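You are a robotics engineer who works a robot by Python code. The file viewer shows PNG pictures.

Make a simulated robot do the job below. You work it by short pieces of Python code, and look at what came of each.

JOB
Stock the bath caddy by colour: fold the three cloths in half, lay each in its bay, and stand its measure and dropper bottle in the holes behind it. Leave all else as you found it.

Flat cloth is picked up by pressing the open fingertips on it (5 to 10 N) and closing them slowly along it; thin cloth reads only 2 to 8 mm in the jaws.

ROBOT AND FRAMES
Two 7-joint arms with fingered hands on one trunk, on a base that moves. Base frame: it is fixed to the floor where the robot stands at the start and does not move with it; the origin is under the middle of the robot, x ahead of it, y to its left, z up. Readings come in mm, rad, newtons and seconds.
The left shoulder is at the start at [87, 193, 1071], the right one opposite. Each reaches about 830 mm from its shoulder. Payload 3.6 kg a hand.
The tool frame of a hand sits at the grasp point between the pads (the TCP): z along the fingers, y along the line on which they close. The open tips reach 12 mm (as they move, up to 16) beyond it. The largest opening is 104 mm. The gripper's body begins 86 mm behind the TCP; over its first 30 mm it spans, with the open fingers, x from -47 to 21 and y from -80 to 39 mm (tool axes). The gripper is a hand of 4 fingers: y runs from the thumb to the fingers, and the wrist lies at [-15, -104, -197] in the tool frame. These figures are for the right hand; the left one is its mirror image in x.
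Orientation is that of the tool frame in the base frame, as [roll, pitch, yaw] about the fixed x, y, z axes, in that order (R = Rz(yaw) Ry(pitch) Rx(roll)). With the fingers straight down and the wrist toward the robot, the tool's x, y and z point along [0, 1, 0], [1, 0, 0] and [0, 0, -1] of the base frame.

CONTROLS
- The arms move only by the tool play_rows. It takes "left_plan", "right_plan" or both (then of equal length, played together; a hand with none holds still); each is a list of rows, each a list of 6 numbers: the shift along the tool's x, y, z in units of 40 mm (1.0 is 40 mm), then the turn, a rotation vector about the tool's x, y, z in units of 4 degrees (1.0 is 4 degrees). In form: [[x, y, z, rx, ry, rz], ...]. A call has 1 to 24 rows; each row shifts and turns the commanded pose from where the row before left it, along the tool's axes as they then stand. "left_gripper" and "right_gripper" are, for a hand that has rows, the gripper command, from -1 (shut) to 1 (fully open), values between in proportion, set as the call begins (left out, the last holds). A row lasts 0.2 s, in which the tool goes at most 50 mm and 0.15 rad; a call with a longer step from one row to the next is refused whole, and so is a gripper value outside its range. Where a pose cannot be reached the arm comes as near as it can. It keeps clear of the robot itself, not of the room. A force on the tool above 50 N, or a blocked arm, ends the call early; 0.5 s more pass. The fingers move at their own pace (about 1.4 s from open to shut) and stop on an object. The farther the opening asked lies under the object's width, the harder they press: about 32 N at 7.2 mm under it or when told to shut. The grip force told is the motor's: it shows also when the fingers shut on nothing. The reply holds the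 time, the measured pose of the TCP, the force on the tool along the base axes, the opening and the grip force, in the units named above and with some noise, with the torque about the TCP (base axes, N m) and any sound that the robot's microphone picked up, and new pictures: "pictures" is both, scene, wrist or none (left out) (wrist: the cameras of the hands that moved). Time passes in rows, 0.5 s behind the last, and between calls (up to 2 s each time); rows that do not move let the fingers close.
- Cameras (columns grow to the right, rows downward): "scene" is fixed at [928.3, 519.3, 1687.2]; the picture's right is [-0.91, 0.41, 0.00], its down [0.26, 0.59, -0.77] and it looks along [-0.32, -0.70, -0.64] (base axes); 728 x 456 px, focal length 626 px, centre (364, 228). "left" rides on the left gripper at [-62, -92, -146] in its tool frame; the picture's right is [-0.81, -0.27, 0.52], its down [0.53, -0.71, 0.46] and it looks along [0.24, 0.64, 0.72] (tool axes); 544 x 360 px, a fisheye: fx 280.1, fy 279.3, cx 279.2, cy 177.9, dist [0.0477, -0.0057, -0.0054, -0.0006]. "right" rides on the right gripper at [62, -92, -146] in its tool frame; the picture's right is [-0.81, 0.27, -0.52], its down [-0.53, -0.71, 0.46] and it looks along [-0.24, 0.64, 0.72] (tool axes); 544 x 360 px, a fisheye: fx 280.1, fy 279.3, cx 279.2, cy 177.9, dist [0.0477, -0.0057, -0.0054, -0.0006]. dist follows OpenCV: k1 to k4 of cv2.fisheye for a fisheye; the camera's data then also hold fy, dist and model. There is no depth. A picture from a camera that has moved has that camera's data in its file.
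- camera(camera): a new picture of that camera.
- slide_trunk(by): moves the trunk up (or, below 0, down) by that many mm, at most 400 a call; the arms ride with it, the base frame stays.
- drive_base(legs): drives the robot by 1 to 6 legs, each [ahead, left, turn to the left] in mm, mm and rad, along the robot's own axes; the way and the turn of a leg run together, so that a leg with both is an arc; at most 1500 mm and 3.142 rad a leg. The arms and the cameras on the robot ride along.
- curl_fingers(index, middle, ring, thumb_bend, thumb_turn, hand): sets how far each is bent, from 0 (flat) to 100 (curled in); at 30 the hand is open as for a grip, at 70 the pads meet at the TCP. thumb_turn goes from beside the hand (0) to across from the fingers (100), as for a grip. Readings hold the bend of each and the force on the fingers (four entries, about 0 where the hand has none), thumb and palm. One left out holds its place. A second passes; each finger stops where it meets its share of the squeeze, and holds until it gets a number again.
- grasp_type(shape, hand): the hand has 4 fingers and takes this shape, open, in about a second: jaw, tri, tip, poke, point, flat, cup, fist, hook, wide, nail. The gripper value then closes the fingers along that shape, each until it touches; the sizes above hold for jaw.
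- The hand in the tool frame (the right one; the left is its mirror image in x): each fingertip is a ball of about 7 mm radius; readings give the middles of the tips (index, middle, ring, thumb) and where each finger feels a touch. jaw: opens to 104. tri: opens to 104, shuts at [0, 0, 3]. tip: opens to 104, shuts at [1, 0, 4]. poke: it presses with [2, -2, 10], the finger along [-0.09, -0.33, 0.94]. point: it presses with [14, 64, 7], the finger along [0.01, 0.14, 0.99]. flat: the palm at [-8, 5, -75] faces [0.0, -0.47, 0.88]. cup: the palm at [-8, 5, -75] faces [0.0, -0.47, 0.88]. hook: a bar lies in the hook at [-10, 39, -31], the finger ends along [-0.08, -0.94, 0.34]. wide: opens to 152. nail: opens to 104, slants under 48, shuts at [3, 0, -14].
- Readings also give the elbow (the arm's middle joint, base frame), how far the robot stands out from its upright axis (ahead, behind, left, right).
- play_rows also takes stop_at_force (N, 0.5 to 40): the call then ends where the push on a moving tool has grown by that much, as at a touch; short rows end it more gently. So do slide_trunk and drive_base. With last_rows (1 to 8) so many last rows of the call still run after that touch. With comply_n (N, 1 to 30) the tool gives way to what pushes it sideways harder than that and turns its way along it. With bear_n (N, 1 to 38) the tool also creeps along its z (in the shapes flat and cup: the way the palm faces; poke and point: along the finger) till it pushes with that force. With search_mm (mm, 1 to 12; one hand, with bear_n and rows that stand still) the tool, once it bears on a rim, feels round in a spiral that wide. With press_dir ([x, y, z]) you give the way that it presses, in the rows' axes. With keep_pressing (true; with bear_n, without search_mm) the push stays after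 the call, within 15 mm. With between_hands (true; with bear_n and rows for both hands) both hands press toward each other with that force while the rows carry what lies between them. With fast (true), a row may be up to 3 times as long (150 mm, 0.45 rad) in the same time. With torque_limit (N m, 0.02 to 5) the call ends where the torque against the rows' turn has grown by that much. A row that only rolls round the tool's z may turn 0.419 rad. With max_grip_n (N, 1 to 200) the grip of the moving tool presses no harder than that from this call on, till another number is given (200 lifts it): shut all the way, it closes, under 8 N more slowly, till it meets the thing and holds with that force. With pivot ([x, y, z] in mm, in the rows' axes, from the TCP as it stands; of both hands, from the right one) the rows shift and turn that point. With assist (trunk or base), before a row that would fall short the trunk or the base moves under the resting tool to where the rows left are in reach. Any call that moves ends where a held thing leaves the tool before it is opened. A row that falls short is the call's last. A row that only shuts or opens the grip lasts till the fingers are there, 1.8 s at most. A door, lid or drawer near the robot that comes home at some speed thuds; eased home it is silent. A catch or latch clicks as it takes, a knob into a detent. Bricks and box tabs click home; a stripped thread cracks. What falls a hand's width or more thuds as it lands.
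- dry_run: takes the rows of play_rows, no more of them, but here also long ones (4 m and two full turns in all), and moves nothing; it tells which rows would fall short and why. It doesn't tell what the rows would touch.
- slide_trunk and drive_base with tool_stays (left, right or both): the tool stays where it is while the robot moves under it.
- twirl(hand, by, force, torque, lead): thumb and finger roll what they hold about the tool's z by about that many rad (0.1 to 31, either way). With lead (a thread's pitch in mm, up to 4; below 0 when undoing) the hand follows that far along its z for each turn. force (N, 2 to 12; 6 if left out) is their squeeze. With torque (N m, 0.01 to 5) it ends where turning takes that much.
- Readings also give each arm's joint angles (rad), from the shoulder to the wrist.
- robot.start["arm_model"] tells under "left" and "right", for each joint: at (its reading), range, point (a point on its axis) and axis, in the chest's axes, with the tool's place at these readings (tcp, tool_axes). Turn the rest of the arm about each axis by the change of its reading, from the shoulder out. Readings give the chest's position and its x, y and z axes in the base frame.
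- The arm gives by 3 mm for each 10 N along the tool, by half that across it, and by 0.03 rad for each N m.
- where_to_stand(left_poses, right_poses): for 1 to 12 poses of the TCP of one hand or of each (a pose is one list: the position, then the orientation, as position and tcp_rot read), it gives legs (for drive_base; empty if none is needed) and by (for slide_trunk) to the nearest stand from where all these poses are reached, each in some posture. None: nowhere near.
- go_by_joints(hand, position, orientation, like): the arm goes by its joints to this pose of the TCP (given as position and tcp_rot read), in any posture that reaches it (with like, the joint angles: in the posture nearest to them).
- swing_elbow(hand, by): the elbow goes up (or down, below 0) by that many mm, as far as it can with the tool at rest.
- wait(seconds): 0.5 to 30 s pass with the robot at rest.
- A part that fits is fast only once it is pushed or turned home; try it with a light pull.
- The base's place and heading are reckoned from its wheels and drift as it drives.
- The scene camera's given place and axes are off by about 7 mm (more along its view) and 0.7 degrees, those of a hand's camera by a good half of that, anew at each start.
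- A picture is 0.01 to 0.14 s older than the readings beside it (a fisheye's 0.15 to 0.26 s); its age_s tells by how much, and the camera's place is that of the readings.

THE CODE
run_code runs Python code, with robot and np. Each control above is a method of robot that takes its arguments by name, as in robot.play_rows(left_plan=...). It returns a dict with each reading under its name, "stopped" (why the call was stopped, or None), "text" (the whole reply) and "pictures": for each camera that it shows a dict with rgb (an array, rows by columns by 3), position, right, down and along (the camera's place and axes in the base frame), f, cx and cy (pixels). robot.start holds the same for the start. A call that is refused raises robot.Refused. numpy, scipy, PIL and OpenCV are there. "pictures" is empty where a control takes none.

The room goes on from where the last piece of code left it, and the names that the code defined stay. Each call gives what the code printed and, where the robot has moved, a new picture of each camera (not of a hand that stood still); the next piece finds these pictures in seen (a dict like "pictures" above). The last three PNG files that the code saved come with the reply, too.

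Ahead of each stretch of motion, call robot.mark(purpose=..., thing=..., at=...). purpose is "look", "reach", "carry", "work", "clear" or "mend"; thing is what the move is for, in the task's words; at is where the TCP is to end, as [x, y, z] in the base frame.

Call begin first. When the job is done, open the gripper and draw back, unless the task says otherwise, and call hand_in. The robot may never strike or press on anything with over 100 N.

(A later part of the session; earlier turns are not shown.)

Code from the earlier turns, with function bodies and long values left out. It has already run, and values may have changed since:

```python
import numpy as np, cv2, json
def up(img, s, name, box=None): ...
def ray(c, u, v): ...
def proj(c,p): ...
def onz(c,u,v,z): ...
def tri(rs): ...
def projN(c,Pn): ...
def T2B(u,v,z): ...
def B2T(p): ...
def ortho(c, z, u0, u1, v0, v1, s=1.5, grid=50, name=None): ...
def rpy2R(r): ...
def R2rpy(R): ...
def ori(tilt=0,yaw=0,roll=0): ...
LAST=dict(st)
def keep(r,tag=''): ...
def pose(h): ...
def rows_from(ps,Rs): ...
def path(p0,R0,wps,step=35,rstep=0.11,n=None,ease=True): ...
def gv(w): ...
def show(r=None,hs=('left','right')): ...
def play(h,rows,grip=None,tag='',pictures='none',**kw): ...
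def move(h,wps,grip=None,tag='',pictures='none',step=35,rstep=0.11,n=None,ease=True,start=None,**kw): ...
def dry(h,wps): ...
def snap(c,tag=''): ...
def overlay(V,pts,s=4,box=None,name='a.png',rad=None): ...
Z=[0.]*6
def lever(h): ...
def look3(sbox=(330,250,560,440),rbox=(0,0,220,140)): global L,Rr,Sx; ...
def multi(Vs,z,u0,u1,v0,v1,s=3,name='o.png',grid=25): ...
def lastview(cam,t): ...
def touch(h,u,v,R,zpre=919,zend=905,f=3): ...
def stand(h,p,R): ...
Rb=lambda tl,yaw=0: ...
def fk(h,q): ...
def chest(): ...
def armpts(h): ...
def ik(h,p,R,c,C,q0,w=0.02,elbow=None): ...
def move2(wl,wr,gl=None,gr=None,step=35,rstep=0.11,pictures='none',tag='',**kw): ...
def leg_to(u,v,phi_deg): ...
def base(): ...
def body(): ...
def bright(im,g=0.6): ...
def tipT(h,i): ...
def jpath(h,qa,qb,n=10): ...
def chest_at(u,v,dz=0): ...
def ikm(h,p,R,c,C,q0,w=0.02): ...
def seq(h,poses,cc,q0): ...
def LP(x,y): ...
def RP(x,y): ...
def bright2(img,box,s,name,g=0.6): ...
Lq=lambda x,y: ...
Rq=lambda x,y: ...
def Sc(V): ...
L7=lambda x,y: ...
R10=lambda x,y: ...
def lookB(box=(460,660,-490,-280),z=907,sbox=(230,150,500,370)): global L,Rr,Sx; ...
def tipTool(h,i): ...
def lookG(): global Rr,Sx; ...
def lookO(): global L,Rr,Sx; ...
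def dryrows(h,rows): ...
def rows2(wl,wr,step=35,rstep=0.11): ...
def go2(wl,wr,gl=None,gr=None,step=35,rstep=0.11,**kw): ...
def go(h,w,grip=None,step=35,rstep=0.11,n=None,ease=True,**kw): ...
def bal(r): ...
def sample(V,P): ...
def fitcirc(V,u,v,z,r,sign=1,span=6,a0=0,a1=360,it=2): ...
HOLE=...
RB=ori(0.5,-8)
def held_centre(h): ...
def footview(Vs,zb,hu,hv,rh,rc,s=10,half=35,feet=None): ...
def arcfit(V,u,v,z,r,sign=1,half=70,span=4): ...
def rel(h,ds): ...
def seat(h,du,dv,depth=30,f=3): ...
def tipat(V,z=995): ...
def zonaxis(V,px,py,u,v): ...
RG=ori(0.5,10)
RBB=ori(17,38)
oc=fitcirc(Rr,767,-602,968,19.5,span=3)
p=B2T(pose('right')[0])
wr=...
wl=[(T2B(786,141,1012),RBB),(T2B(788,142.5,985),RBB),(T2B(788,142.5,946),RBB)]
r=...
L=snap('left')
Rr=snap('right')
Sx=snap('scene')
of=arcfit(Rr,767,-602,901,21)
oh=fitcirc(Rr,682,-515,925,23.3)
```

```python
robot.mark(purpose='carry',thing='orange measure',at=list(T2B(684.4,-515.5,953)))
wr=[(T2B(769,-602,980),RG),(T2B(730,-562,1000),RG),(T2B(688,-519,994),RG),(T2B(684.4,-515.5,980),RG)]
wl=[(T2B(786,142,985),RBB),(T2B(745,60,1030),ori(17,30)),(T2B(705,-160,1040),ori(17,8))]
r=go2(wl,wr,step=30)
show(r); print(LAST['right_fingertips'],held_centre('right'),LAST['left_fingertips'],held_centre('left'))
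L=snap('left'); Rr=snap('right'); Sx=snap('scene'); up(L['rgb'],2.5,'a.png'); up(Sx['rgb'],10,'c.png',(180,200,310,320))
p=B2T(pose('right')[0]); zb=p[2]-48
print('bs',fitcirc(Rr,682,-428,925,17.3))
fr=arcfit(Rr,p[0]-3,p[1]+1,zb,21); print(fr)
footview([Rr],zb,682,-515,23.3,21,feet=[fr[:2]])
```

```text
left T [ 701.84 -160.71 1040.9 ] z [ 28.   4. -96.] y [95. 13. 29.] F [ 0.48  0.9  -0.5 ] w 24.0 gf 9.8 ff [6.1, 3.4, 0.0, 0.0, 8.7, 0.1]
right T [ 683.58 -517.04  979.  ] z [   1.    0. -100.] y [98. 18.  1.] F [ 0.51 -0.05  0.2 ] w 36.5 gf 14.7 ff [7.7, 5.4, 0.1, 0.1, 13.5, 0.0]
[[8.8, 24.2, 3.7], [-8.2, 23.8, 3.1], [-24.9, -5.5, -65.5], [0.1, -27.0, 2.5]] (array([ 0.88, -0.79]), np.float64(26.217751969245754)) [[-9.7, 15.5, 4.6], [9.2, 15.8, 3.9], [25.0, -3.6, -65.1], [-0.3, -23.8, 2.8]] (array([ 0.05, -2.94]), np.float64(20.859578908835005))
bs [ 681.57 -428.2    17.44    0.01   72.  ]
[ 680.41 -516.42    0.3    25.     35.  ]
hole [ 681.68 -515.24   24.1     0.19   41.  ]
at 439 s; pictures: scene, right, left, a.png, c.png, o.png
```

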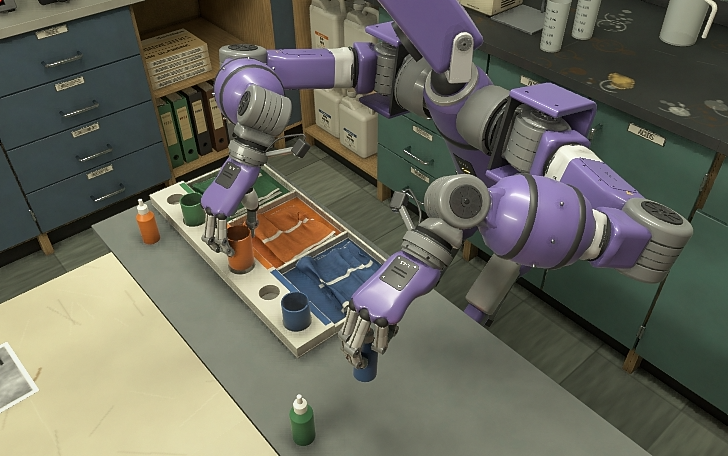

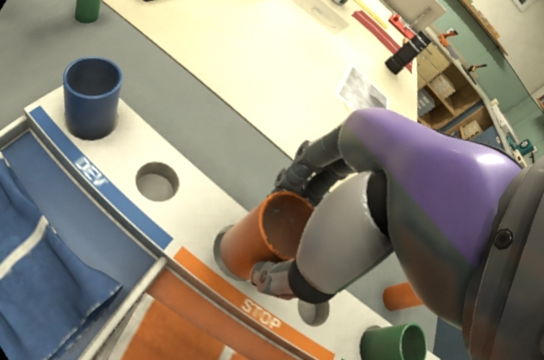

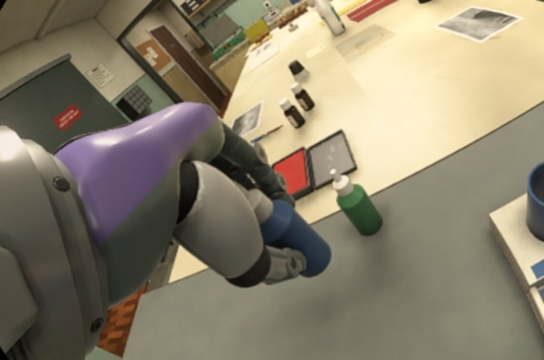

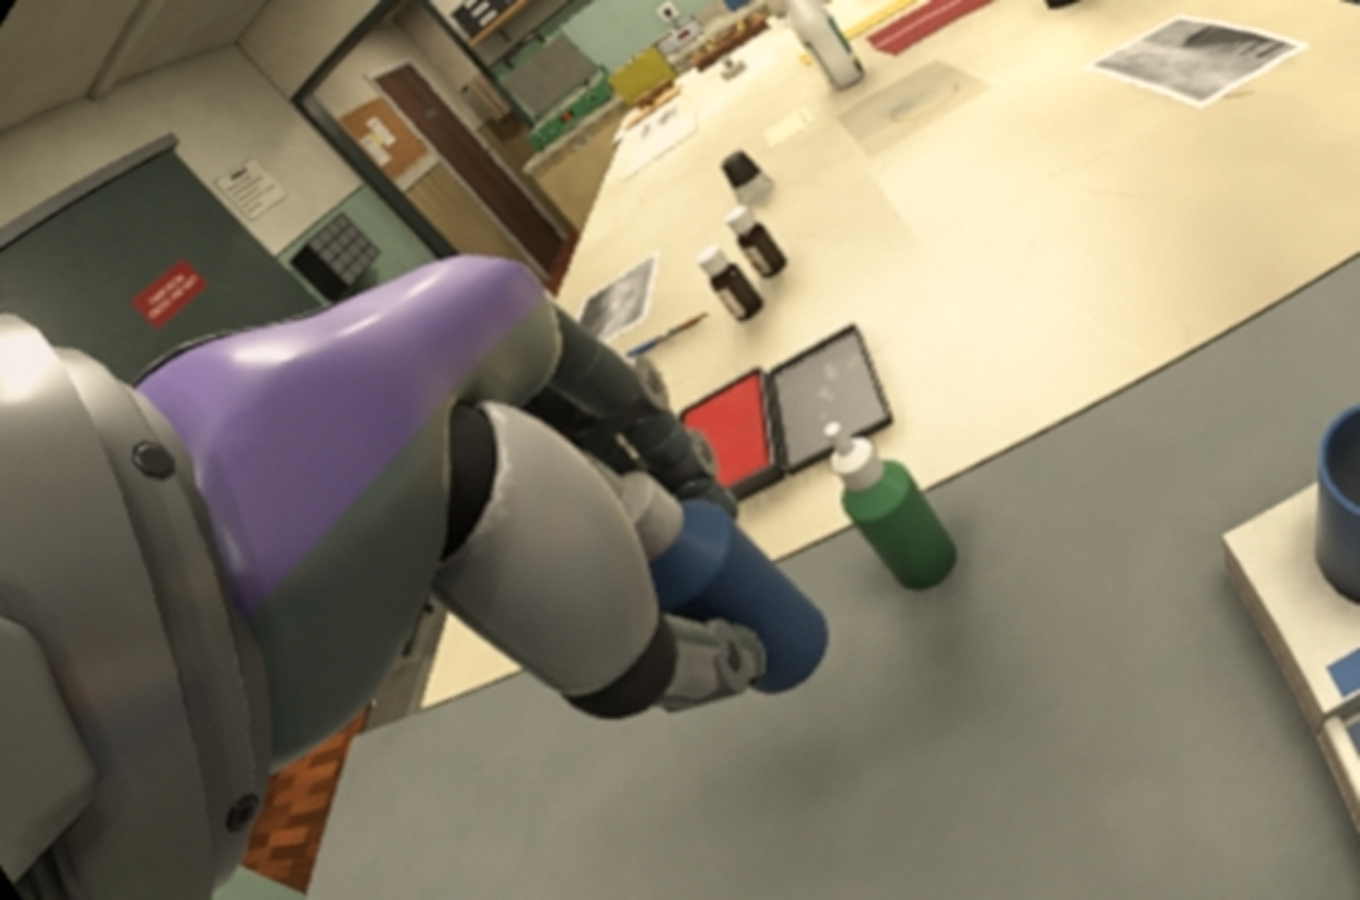

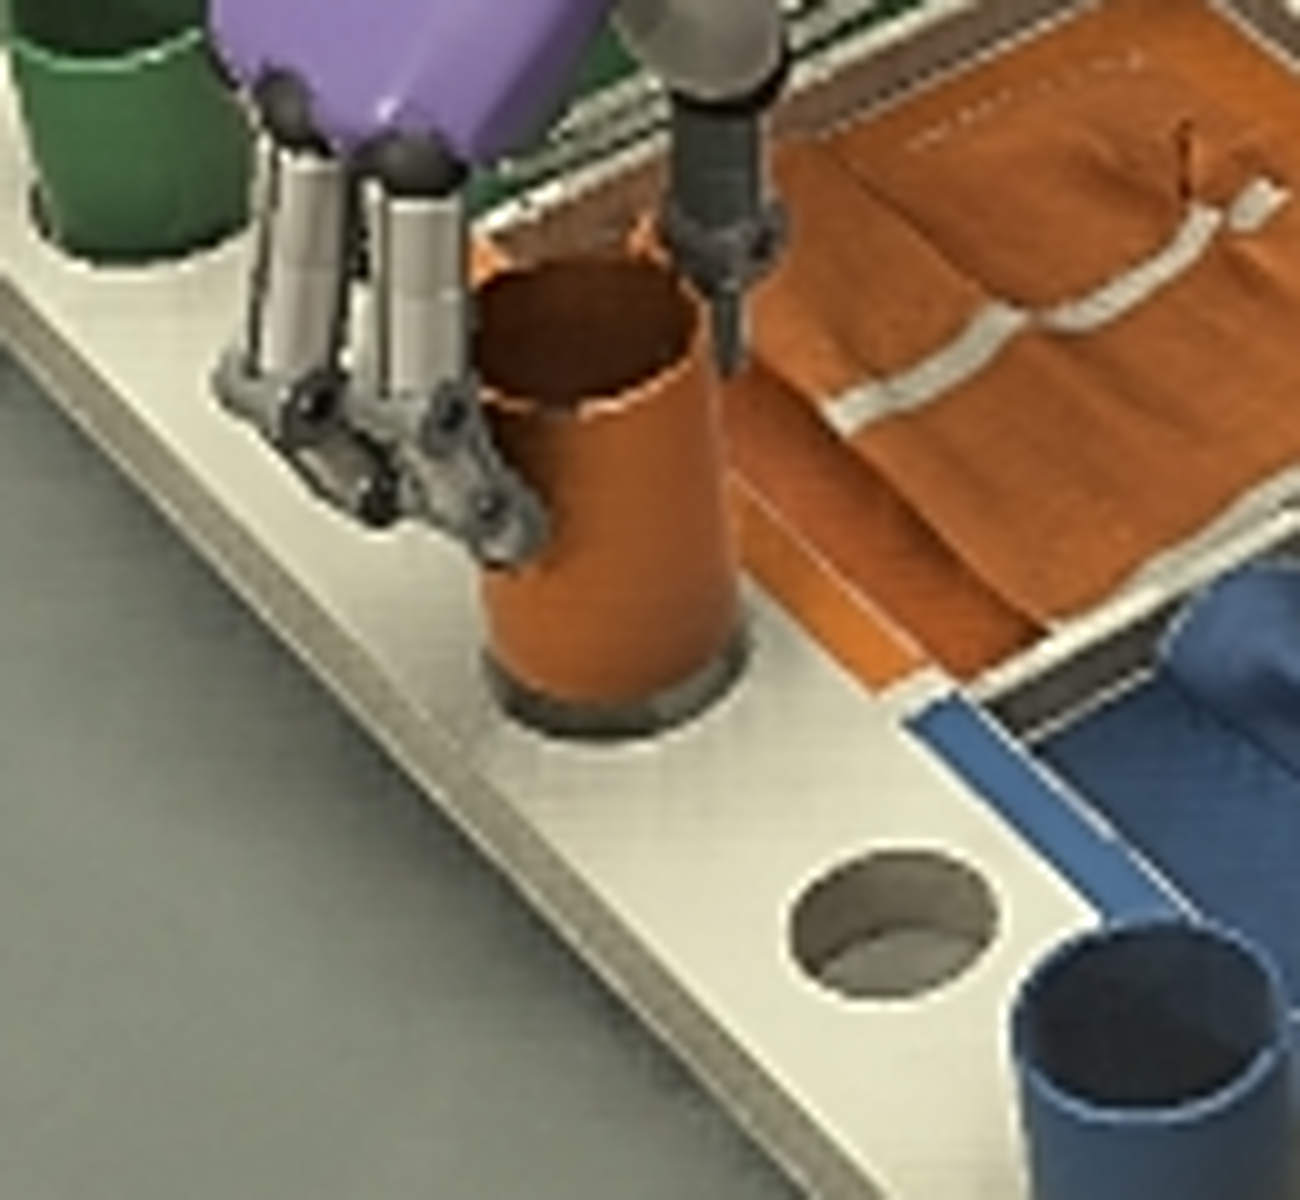

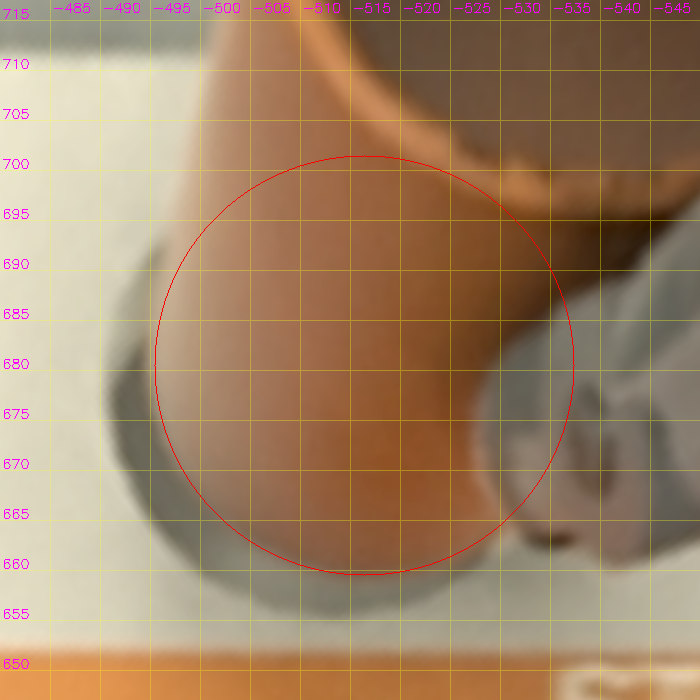

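```python
import inspect
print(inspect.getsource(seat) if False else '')
robot.mark(purpose="carry", thing="orange measure", at=list(map(float,T2B(684.3,-516.2,952.5))))
r=seat('right',0.7,0.8,depth=31)
print(B2T(pose('right')[0]))
```

```text
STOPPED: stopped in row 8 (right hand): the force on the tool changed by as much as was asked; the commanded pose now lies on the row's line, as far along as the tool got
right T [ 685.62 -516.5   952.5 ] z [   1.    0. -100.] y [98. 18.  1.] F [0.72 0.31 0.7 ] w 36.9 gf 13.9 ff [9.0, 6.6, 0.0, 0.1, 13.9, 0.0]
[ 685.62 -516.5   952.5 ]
at 442 s; pictures: scene, right
```

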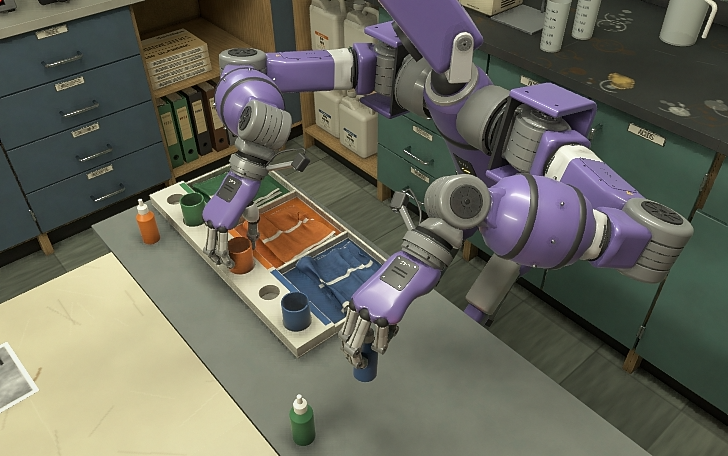

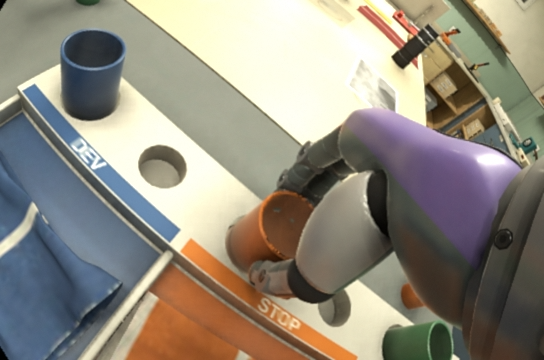

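```python
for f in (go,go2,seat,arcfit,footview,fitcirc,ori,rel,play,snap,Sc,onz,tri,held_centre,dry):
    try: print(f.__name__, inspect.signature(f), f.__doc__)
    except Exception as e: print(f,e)
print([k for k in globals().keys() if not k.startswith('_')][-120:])
print(RG,RB)
print(B2T(pose('left')[0]))
```

```text
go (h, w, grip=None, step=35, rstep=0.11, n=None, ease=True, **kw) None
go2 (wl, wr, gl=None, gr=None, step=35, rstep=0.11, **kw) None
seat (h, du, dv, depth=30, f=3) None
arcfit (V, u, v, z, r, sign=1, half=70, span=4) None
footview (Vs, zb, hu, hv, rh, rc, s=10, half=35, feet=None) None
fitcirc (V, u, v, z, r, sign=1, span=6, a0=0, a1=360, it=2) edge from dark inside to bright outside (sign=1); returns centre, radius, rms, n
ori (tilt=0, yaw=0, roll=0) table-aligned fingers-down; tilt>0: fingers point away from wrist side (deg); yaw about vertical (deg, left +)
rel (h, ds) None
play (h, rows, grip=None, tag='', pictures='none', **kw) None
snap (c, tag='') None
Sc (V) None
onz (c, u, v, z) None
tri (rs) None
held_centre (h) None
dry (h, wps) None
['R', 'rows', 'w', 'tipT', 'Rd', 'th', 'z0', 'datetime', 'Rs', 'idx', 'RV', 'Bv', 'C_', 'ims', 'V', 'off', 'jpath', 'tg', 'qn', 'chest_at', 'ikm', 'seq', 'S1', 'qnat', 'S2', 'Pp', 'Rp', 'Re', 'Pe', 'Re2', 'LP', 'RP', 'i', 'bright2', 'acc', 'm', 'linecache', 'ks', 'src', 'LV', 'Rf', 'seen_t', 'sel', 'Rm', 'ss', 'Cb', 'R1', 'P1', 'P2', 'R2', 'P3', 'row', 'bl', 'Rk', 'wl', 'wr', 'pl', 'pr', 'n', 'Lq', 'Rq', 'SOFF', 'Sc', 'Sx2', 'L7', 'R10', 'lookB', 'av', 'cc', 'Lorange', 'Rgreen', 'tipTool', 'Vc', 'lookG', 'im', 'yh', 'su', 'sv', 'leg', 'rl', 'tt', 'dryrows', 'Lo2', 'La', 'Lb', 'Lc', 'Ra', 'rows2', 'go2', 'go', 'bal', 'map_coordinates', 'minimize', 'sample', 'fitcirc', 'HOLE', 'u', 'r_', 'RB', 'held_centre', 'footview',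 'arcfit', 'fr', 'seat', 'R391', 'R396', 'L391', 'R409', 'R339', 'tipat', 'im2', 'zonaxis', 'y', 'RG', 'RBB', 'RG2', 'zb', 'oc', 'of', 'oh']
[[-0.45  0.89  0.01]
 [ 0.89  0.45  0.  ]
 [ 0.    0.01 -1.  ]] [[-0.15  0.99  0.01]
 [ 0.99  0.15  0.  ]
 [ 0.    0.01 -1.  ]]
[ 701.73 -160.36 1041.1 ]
at 442 s; pictures: none, as the robot has not moved
```

```python
Sx=snap('scene'); Rv=snap('right'); Lv=snap('left')
SV=Sc(Sx)
from PIL import Image
def crop(V,cx,cy,h=40,s=8):
    a=V['rgb'][max(0,cy-h):cy+h,max(0,cx-h):cx+h]
    return Image.fromarray(a).resize((a.shape[1]*s,a.shape[0]*s),Image.BICUBIC)
print(type(Sx), Sx.keys() if hasattr(Sx,'keys') else None)
im=Image.new('RGB',(1280,640)); im.paste(crop(Sx,148,222),(0,0)); im.paste(crop(Sx,302,416),(640,0)); im.save('a.png')
Image.fromarray(Rv['rgb']).resize((1088,720)).save('b.png')
Image.fromarray(Lv['rgb']).resize((1088,720)).save('c.png')
print(HOLE)
```

```text
<class 'dict'> dict_keys(['position', 'right', 'down', 'along', 'f', 'cx', 'cy', 'age_s', 'rgb', 'cam', 'tag', 'clock', 'base'])
{'bb': (687, -347.5, 23), 'bs': (686, -428, 17.3), 'ob': (684.5, -515, 23), 'os': (683, -595, 17.3), 'gb': (681.5, -680, 23), 'gs': (681, -760.5, 17.3)}
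at 442 s; pictures: a.png, b.png, c.png
```

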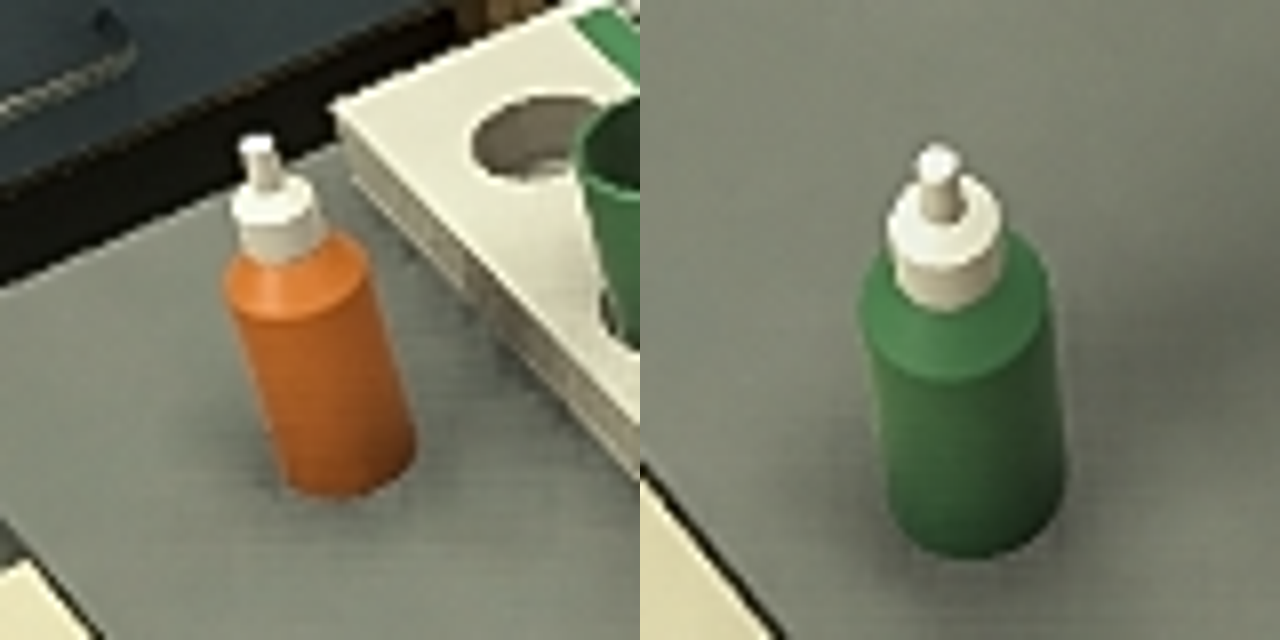

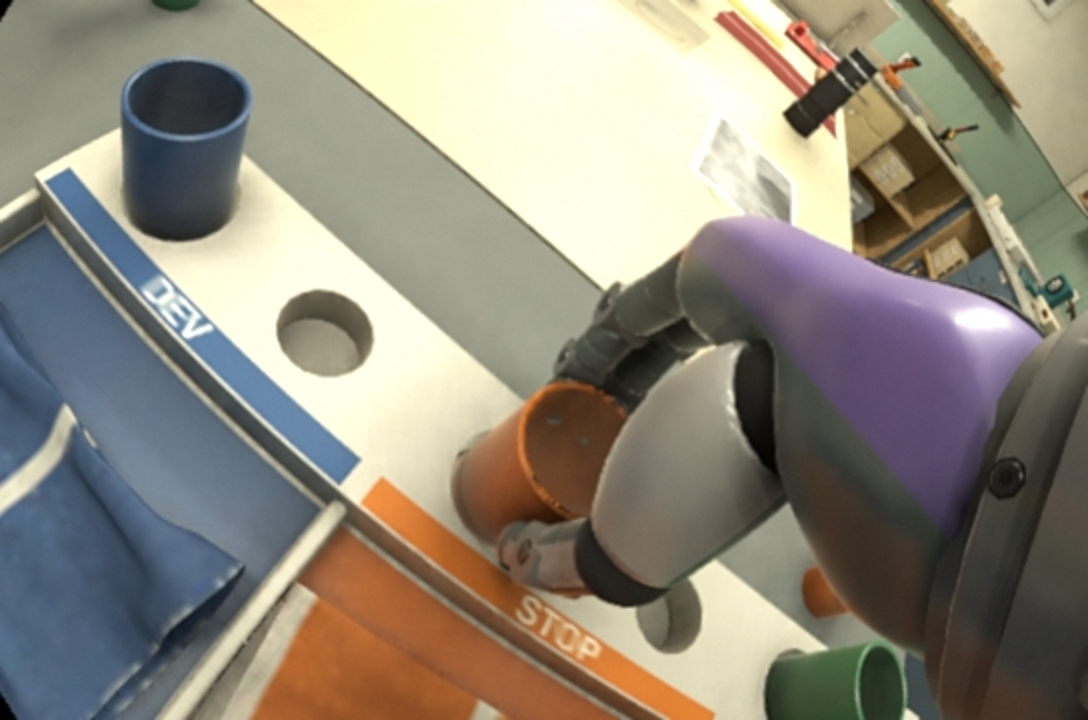

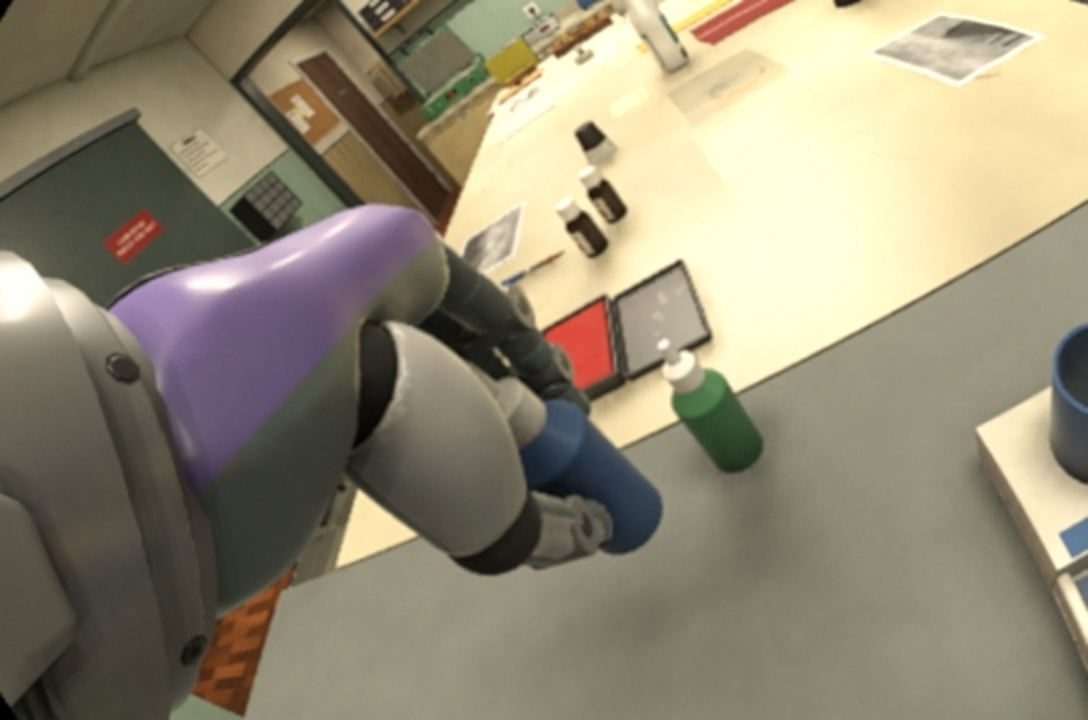

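```python
def T_onz(V,u,v,z):
    return onz(V,u,v,z)
for nm,px,z in [('or tip',(139.75,199.4),995),('gr tip',(298.75,395.5),995),('or shoulder',(108+300/8-.5,182+272/8-.5),956),('gr shoulder',(262+(956-640)/8-.5,376+300/8-.5),956)]:
    p=onz(SV,px[0],px[1],z); print(nm,np.round(p,1), np.round(B2T(p),1))
print(arcfit(SV,762,-711,901,15)); print(arcfit(SV,793.5,-188,901,15))
print(arcfit(Lv,793.5,-188,901,15))
print(fitcirc(Rv,681.6,-428,925,17.3))
print(fitcirc(Rv,681,-595.7,925,17.3))
p=onz(Lv,663/2-.25,345/2-.25,995); print(B2T(p))
```

```text
or tip [ 936.4 -467.5  995. ] [ 763.8 -715.6  995. ]
gr tip [815.7  48.4 995. ] [ 795.5 -186.7  995. ]
or shoulder [ 935.4 -469.   956. ] [ 762.4 -716.7  956. ]
gr shoulder [815.5  48.9 956. ] [ 795.5 -186.1  956. ]
[ 763.14 -713.71    0.16   34.     35.  ]
[ 795.3  -185.27    0.19   35.     35.  ]
[ 791.87 -187.13    0.15   35.     35.  ]
[ 682.19 -426.85   17.5     0.01   72.  ]
[ 680.71 -595.34   17.66    0.02   47.  ]
[ 790.89 -187.32  995.  ]
at 442 s; pictures: none, as the robot has not moved
```

```python
RO=ori(14,5); RL=ori(17,-10)
p0=B2T(pose('right')[0])
wr=[(T2B(p0[0],p0[1],995),RG),(T2B(700,-570,1025),ori(4,9)),(T2B(745,-690,1030),ori(12,6)),(T2B(757,-713,1015),RO)]
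wl=[(T2B(695,-300,1040),ori(17,-1)),(T2B(689,-405,1028),ori(17,-9)),(T2B(688.3,-427,1000),RL),(T2B(688.3,-427,977),RL)]
a,b=rows2(wl,wr); print(len(a)); print(robot.dry_run(left_plan=a,right_plan=b)['text'][:500])
print(dry('right',wr+[(T2B(762,-714,946),RO),(T2B(762,-714,1030),RO),(T2B(684,-596,1030),ori(14,10)),(T2B(684,-596,950),ori(14,10))]))
print(LAST['text'] if 'text' in LAST else LAST.keys())
```

```text
11
every row is in reach
left fingertips at the last pose, as now bent (base frame): [[800.0, -220.0, 977.0], [798.0, -202.0, 977.0], [757.0, -190.0, 1037.0], [761.0, -215.0, 966.0]]
right fingertips at the last pose, as now bent (base frame): [[948.0, -450.0, 1019.0], [953.0, -466.0, 1020.0], [918.0, -497.0, 1080.0], [903.0, -474.0, 1007.0]]
every row is in reach
right fingertips at the last pose, as now bent (base frame): [[844.0, -357.0, 953.0], [850.0, -373.0, 954.0], [818.0, -406.0, 1014.0], [801.0, -385.0, 942.0]]
taken
at 442 s; pictures: scene
```

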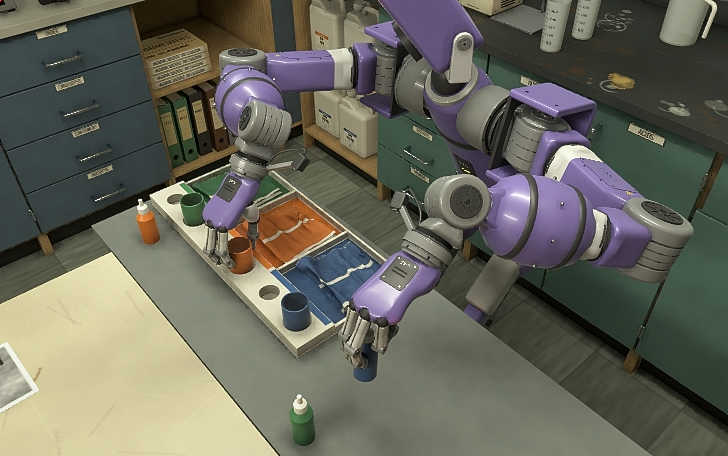

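```python
robot.mark(purpose="clear", thing="orange measure", at=list(map(float,T2B(p0[0],p0[1],995))))
r=play('right',[Z],grip=gv(56),max_grip_n=200); show(r,['right'])
p0=B2T(pose('right')[0])
wr=[(T2B(p0[0],p0[1],995),RG),(T2B(700,-570,1025),ori(4,9)),(T2B(745,-690,1030),ori(12,6)),(T2B(757,-713,1015),RO)]
robot.mark(purpose="carry", thing="blue dropper bottle", at=list(map(float,T2B(688.3,-427,977))))
r=go2(wl,wr,step=26)
show(r,['left','right'])
```

```text
right T [ 685.65 -516.4   952.4 ] z [   1.    0. -100.] y [98. 18.  1.] F [-0.05  0.54  0.3 ] w 55.5 gf 0.0 ff [0.0, 0.0, 0.0, 0.0, 0.1, 0.0]
left T [ 688.34 -426.84  977.8 ] z [ 29.  -5. -96.] y [ 94. -16.  29.] F [-0.31 -0.33 -0.5 ] w 24.1 gf 9.8 ff [5.9, 3.6, 0.0, 0.0, 8.5, 0.1]
right T [ 756.74 -711.96 1016.9 ] z [ 24.   2. -97.] y [97.  8. 24.] F [-0.5  -0.27 -0.1 ] w 55.6 gf 0.0 ff [0.0, 0.0, 0.0, 0.0, 0.0, 0.0]
at 446 s; pictures: scene, right, left
```

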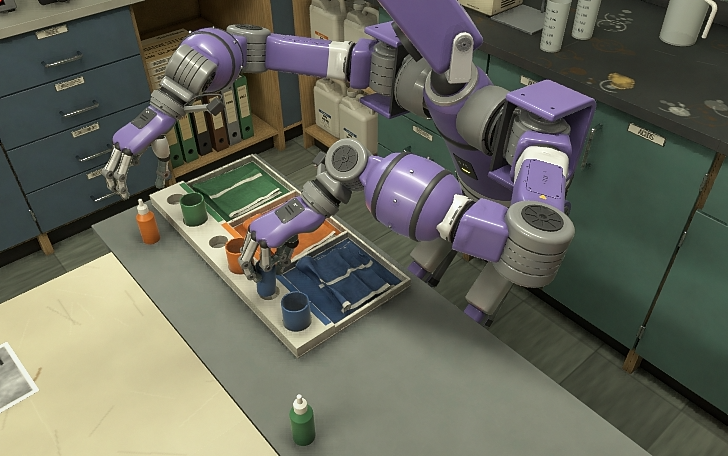

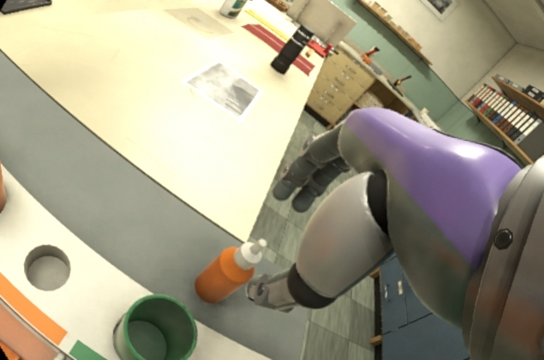

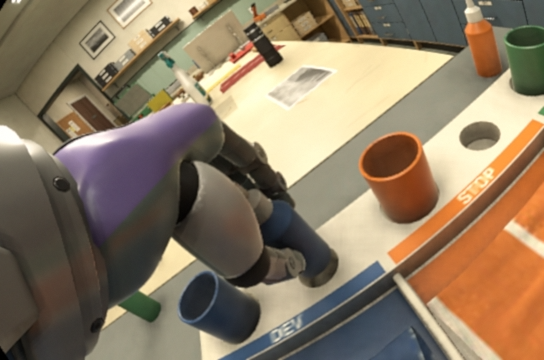

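```python
Lv=snap('left'); Rv=snap('right'); Sx=snap('scene'); SV=Sc(Sx)
zf=B2T(pose('left')[0])[2]-45.4
print('zf',zf, 'held', held_centre('left'))
print('foot L',arcfit(Lv,688,-427,zf,15))
print('foot L',arcfit(Lv,688,-427,zf,15,sign=-1))
print('orange bottle R',arcfit(Rv,760,-713,901,15), arcfit(Rv,760,-713,901,15,sign=-1))
print('os hole R',fitcirc(Rv,681,-595.7,925,17.3),' L',fitcirc(Lv,686,-593,925,17.3))
Image.fromarray(Lv['rgb'][170:320,230:380]).resize((900,900),Image.BICUBIC).save('a.png')
Image.fromarray(Rv['rgb'][190:340,170:320]).resize((900,900),Image.BICUBIC).save('b.png')
footview([Lv],zf,687.3,-427.2,17.3,15)
```

```text
zf 932.4 held (array([ 0.05, -2.94]), np.float64(20.859578908835005))
foot L [ 690.54 -426.37    0.22   34.     35.  ]
foot L [ 690.54 -426.37    0.22   34.     35.  ]
orange bottle R [ 758.71 -711.74    0.07   35.     35.  ] [ 758.71 -711.74    0.07   35.     35.  ]
os hole R [ 679.78 -593.73   17.49    0.02   72.  ]  L [ 685.36 -593.29   17.45    0.18   72.  ]
hole [ 687.58 -425.37   17.59    0.11   47.  ]
at 446 s; pictures: a.png, b.png, o.png
```

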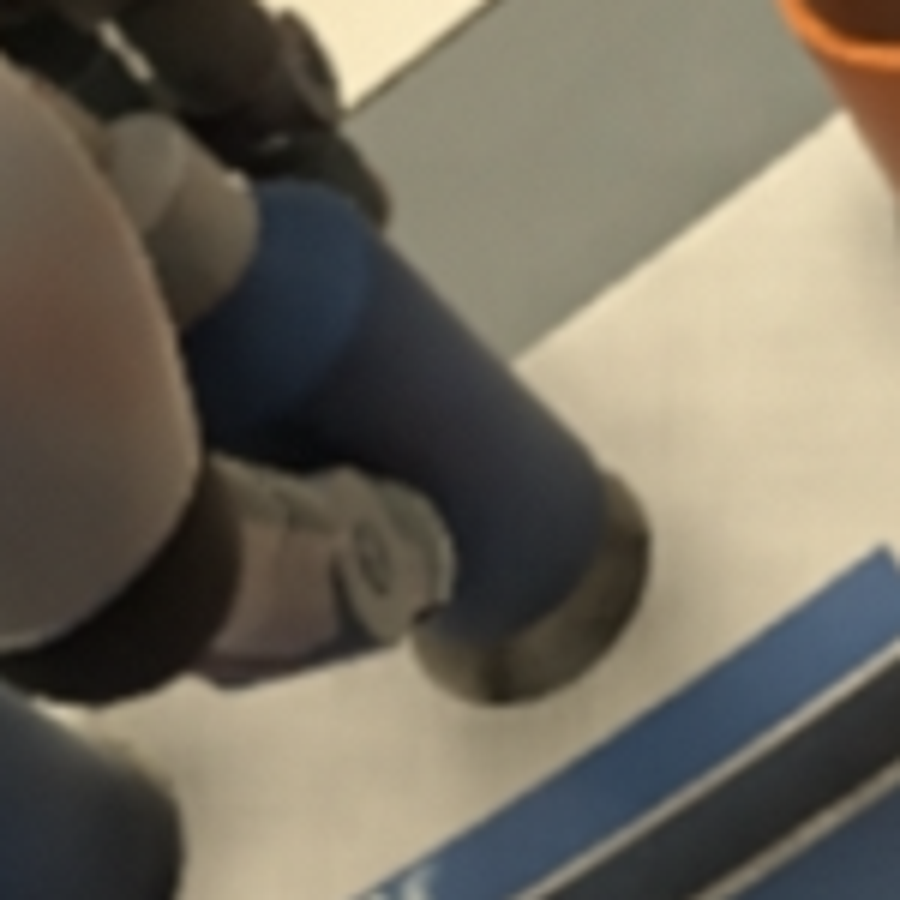

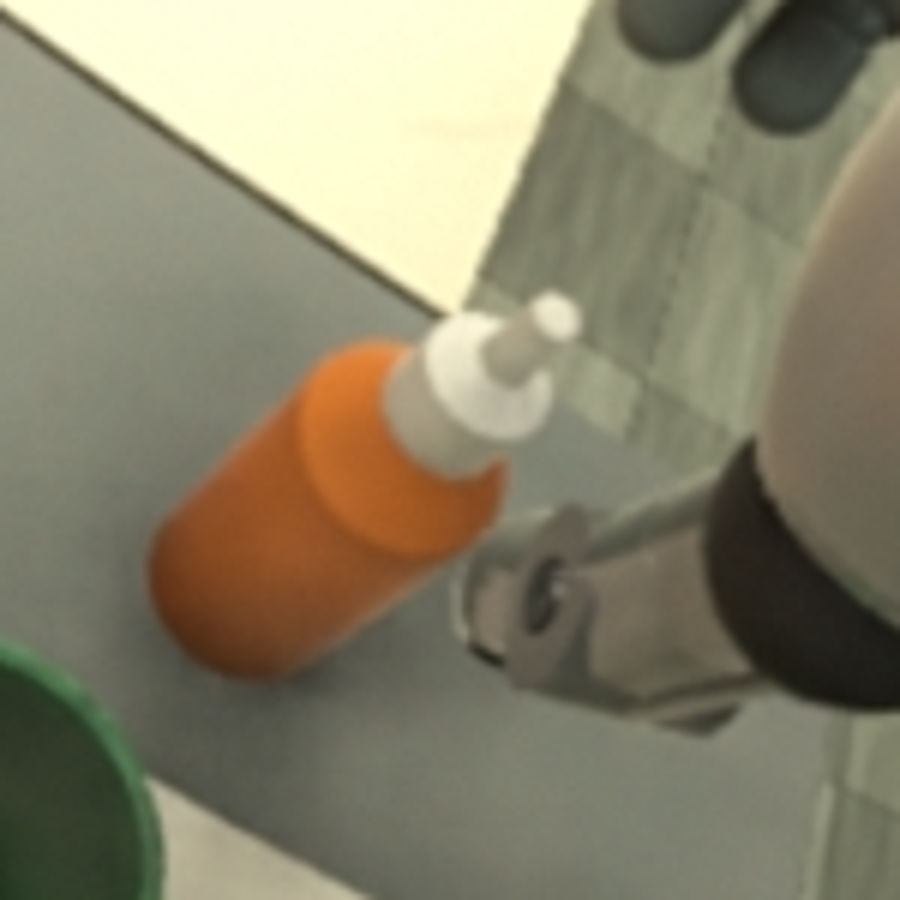

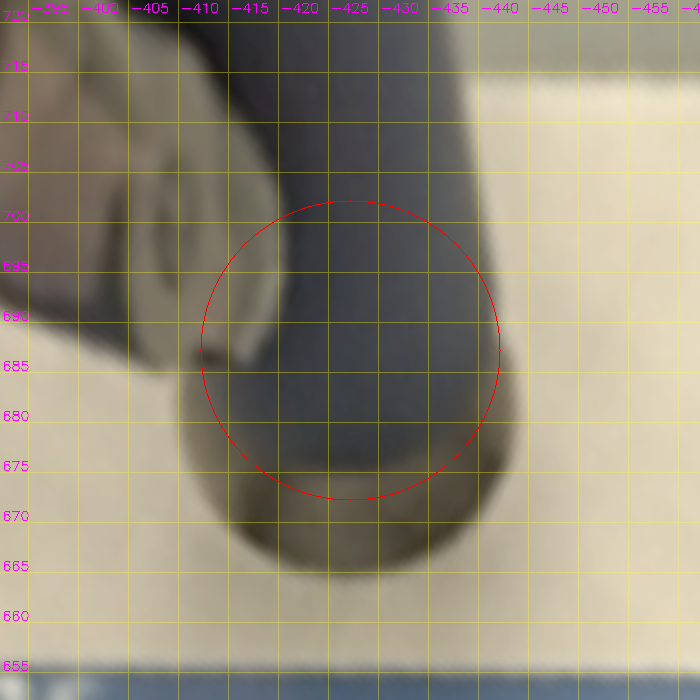

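```python
from scipy.optimize import least_squares
def circ_from_px(V,pts,z,r,x0,y0,s=6):
    P=np.array([B2T(onz(V,x0+(a+.5)/s-.5,y0+(b+.5)/s-.5,z))[:2] for a,b in pts])
    c=P.mean(0)+np.array([r*.6,0])
    f=least_squares(lambda c:np.linalg.norm(P-c,axis=1)-r,c)
    return np.round(f.x,1),np.round(f.fun,2)
print('shoulder',circ_from_px(Lv,[(368,240),(372,285),(345,350),(300,398),(240,425)],zf+55,15,230,170))
print('foot',circ_from_px(Lv,[(603,480),(603,530),(570,595),(510,638),(470,640)],zf,15,230,170))
print('orange shoulder',circ_from_px(Rv,[(303,400),(305,460),(345,525),(410,555),(475,540),(505,480),(350,345)],956,15,170,190))
print('orange tip',B2T(onz(Rv,170+557.5/6-.5,190+317.5/6-.5,995)))
print(held_centre('left'), [np.round(x,1) for x in tipT('left')] if True else '')
```

```text
shoulder (array([ 686.3, -427. ]), array([-0.45, -0.03,  0.38,  0.33, -0.65]))
foot (array([ 690.6, -426.6]), array([ 0.02, -0.19,  0.06,  0.32, -0.33]))
orange shoulder (array([ 758.7, -711. ]), array([0.29, 0.15, 0.51, 0.32, 0.5 , 0.99, 1.31]))
orange tip [ 758.37 -710.86  995.  ]
Traceback (most recent call last):
  File "code204", line 11, in <module>
    print(held_centre('left'), [np.round(x,1) for x in tipT('left')] if True else '')
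                                                       ~~~~^^^^^^^^
TypeError: tipT() missing 1 required positional argument: 'i'
at 446 s; pictures: none, as the robot has not moved
```

```python
pL,RLm=pose('left'); t=B2T(pL)
RL2=ori(12.7,-10)
print(np.round(RLm-RL,3))
rows=path(pL,RLm,[(T2B(t[0]+0.3,t[1]+0.9,t[2]-2.5),RL2)],35,0.11,2,False)
# guarded descent in the new tool axes
d=RL2.T@np.array([0,0,-1.0])*(29/6)/40
rows=rows+[[float(d[0]),float(d[1]),float(d[2]),0,0,0]]*6
print(np.round(rows,2))
robot.mark(purpose="carry", thing="blue dropper bottle", at=list(map(float,T2B(688.6,-426,950))))
r=play('left',rows,stop_at_force=3); show(r,['left'])
```

```text
[[-0. -0.  0.]
 [-0.  0. -0.]
 [-0. -0. -0.]]
[[ 0.01 -0.01  0.03  0.54  0.02  0.02]
 [ 0.01 -0.01  0.03  0.54  0.02  0.02]
 [ 0.   -0.03  0.12  0.    0.    0.  ]
 [ 0.   -0.03  0.12  0.    0.    0.  ]
 [ 0.   -0.03  0.12  0.    0.    0.  ]
 [ 0.   -0.03  0.12  0.    0.    0.  ]
 [ 0.   -0.03  0.12  0.    0.    0.  ]
 [ 0.   -0.03  0.12  0.    0.    0.  ]]
STOPPED: stopped in row 5 (left hand): the force on the tool changed by as much as was asked; the commanded pose now lies on the row's line, as far along as the tool got
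left T [ 689.96 -425.97  968.6 ] z [ 22.  -4. -97.] y [ 96. -17.  22.] F [ 0.51 -1.09 -0.9 ] w 24.1 gf 11.7 ff [7.0, 4.0, 0.1, 0.0, 10.6, 0.1]
at 448 s; pictures: scene, left
```

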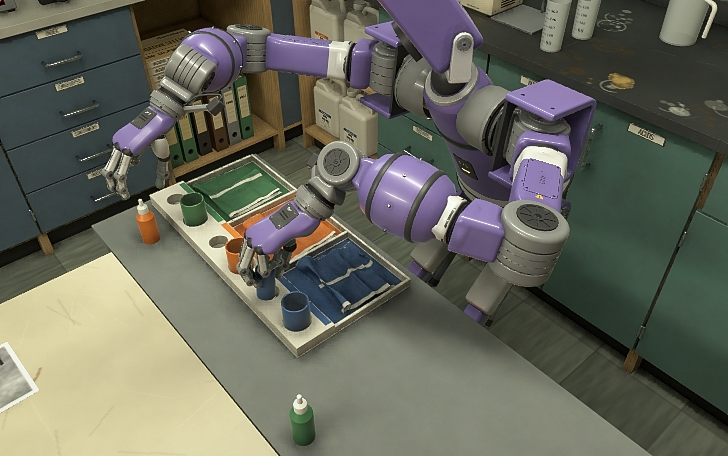

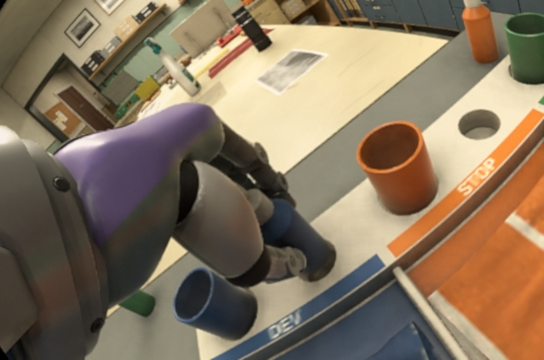

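```python
Lv=snap('left')
zf=B2T(pose('left')[0])[2]-45.4
print(zf)
for z in (zf,925): print('foot L',z,arcfit(Lv,688,-426,z,15))
Image.fromarray(Lv['rgb'][170:320,230:380]).resize((900,900),Image.BICUBIC).save('a.png')
footview([Lv],925,687.6,-425.4,17.3,15)
print('os',fitcirc(Lv,686,-593,925,17.3))
```

```text
923.2
foot L 923.2 [ 685.25 -425.48    0.35   26.     35.  ]
foot L 925 [ 688.36 -429.83    1.49    9.     35.  ]
hole [ 686.53 -425.32   17.63    0.14   43.  ]
os [ 684.46 -592.98   17.41    0.02   72.  ]
at 448 s; pictures: a.png, o.png
```

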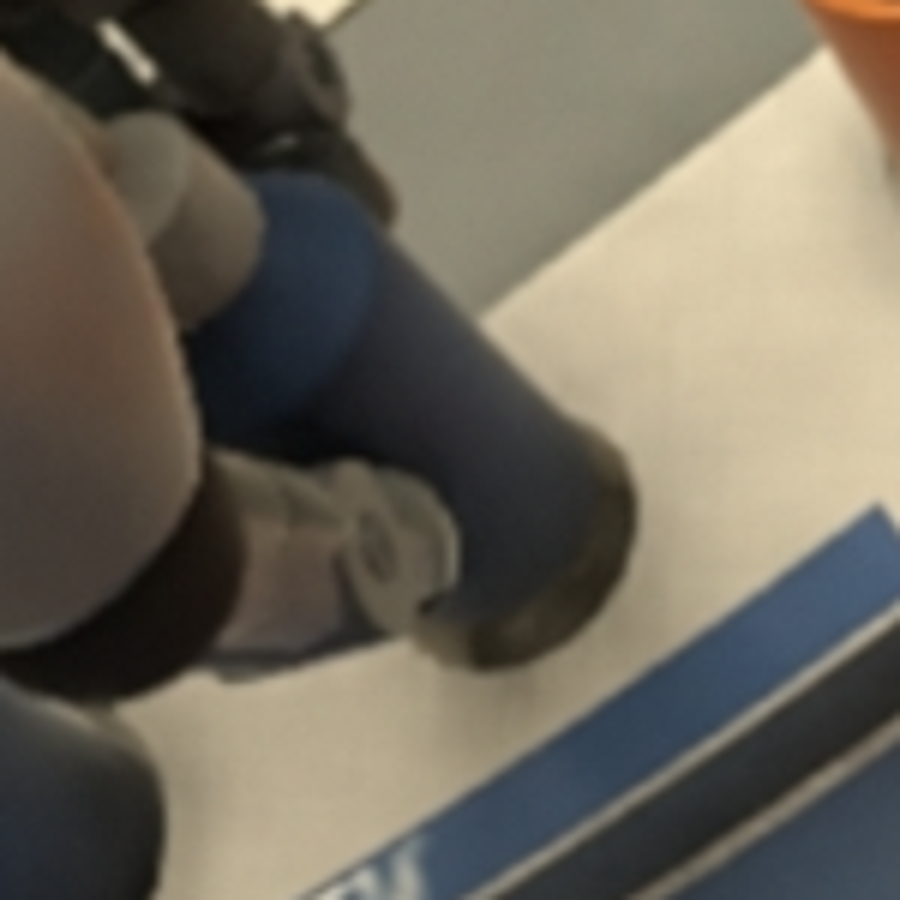

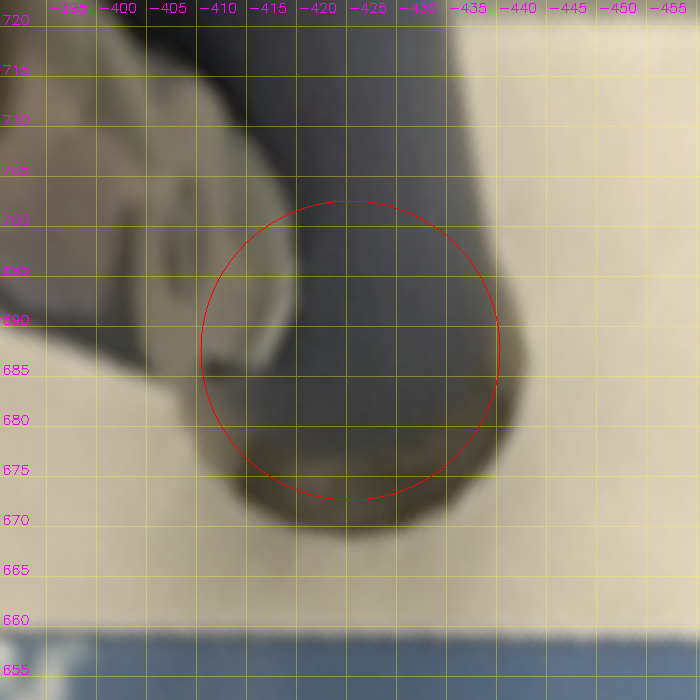

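```python
g=Lv['rgb'][170:320,230:380].astype(float)
g=np.clip((g/110)**0.8*255,0,255).astype(np.uint8)
Image.fromarray(g).resize((900,900),Image.BICUBIC).save('a.png')
for zf in (923.2,925):
    print(zf,'shoulder',circ_from_px(Lv,[(372,232),(378,280),(350,345),(305,395),(245,422)],zf+55,15,230,170))
    print('foot',circ_from_px(Lv,[(592,450),(597,500),(565,565),(510,610),(470,620)],zf,15,230,170))
print([np.round(tipT('left',i),1) for i in range(4)])
print(Lv['position'],B2T(Lv['position']))
```

```text
923.2 shoulder (array([ 690.6, -426. ]), array([-0.37,  0.15,  0.13,  0.22, -0.41]))
foot (array([ 694. , -424.7]), array([ 0.22,  0.09, -0.35,  0.05,  0.26]))
925 shoulder (array([ 688.7, -426.5]), array([-0.43,  0.16,  0.18,  0.24, -0.47]))
foot (array([ 692.7, -425. ]), array([ 0.16,  0.1 , -0.31,  0.05,  0.2 ]))
[array([ 704.2, -438.3,  967.6]), array([ 707.6, -419.7,  968.4]), array([ 676.4, -398.4, 1031.3]), array([ 667.7, -422.4,  960.5])]
[ 667.2 -286.1 1091.5] [ 557.66 -464.79 1091.5 ]
at 448 s; pictures: a.png
```

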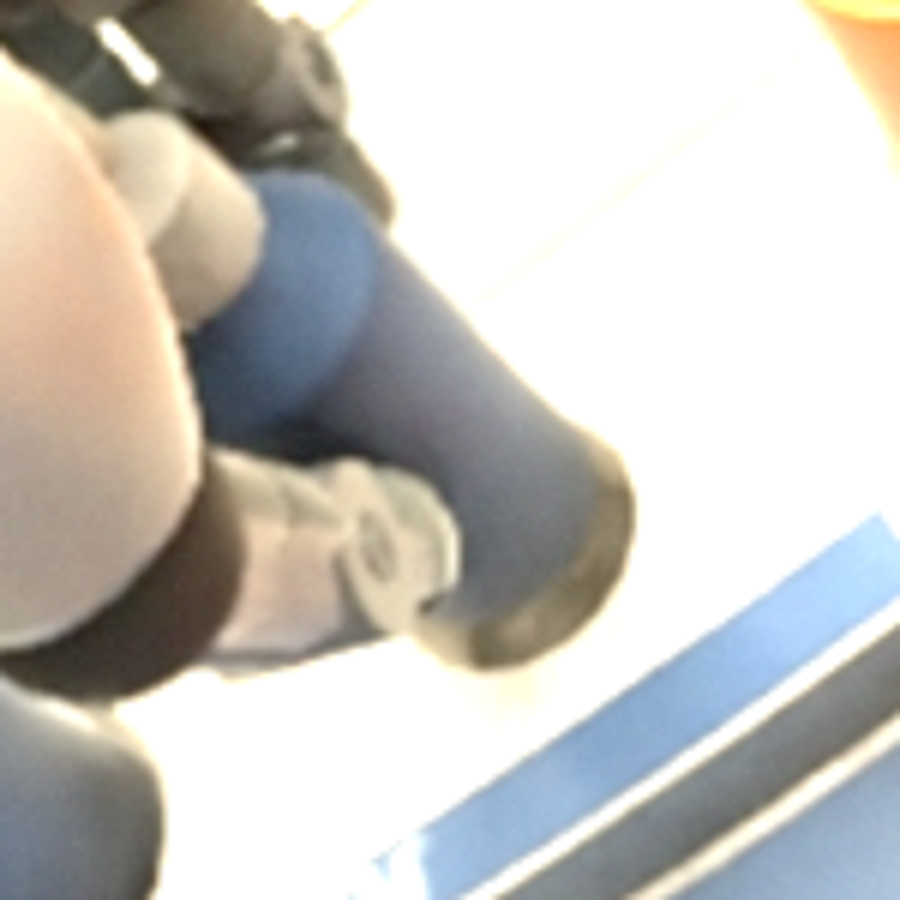

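```python
pL,RLm=pose('left'); t=B2T(pL)
RL3=ori(9.7,-10)
rows=path(pL,RLm,[(T2B(t[0]-1.0,t[1],t[2]+2),ori(11.7,-10)),(T2B(t[0]-3.8,t[1]-0.2,t[2]+1.5),RL3)],35,0.11,3,False)
d=RL3.T@np.array([0,0,-1.0])*(24/6)/40
rows=rows+[[float(d[0]),float(d[1]),float(d[2]),0,0,0]]*6
robot.mark(purpose="carry", thing="blue dropper bottle", at=list(map(float,T2B(686.2,-426,949))))
r=play('left',rows,stop_at_force=3); show(r,['left'])
```

```text
STOPPED: stopped in row 9 (left hand): the force on the tool changed by as much as was asked; the commanded pose now lies on the row's line, as far along as the tool got
left T [ 686.4  -426.37  947.4 ] z [ 16.  -3. -99.] y [ 97. -18.  17.] F [-1.14  0.03 -0.5 ] w 23.6 gf 11.6 ff [7.6, 4.5, 0.0, 0.0, 11.0, 0.1]
at 451 s; pictures: scene, left
```

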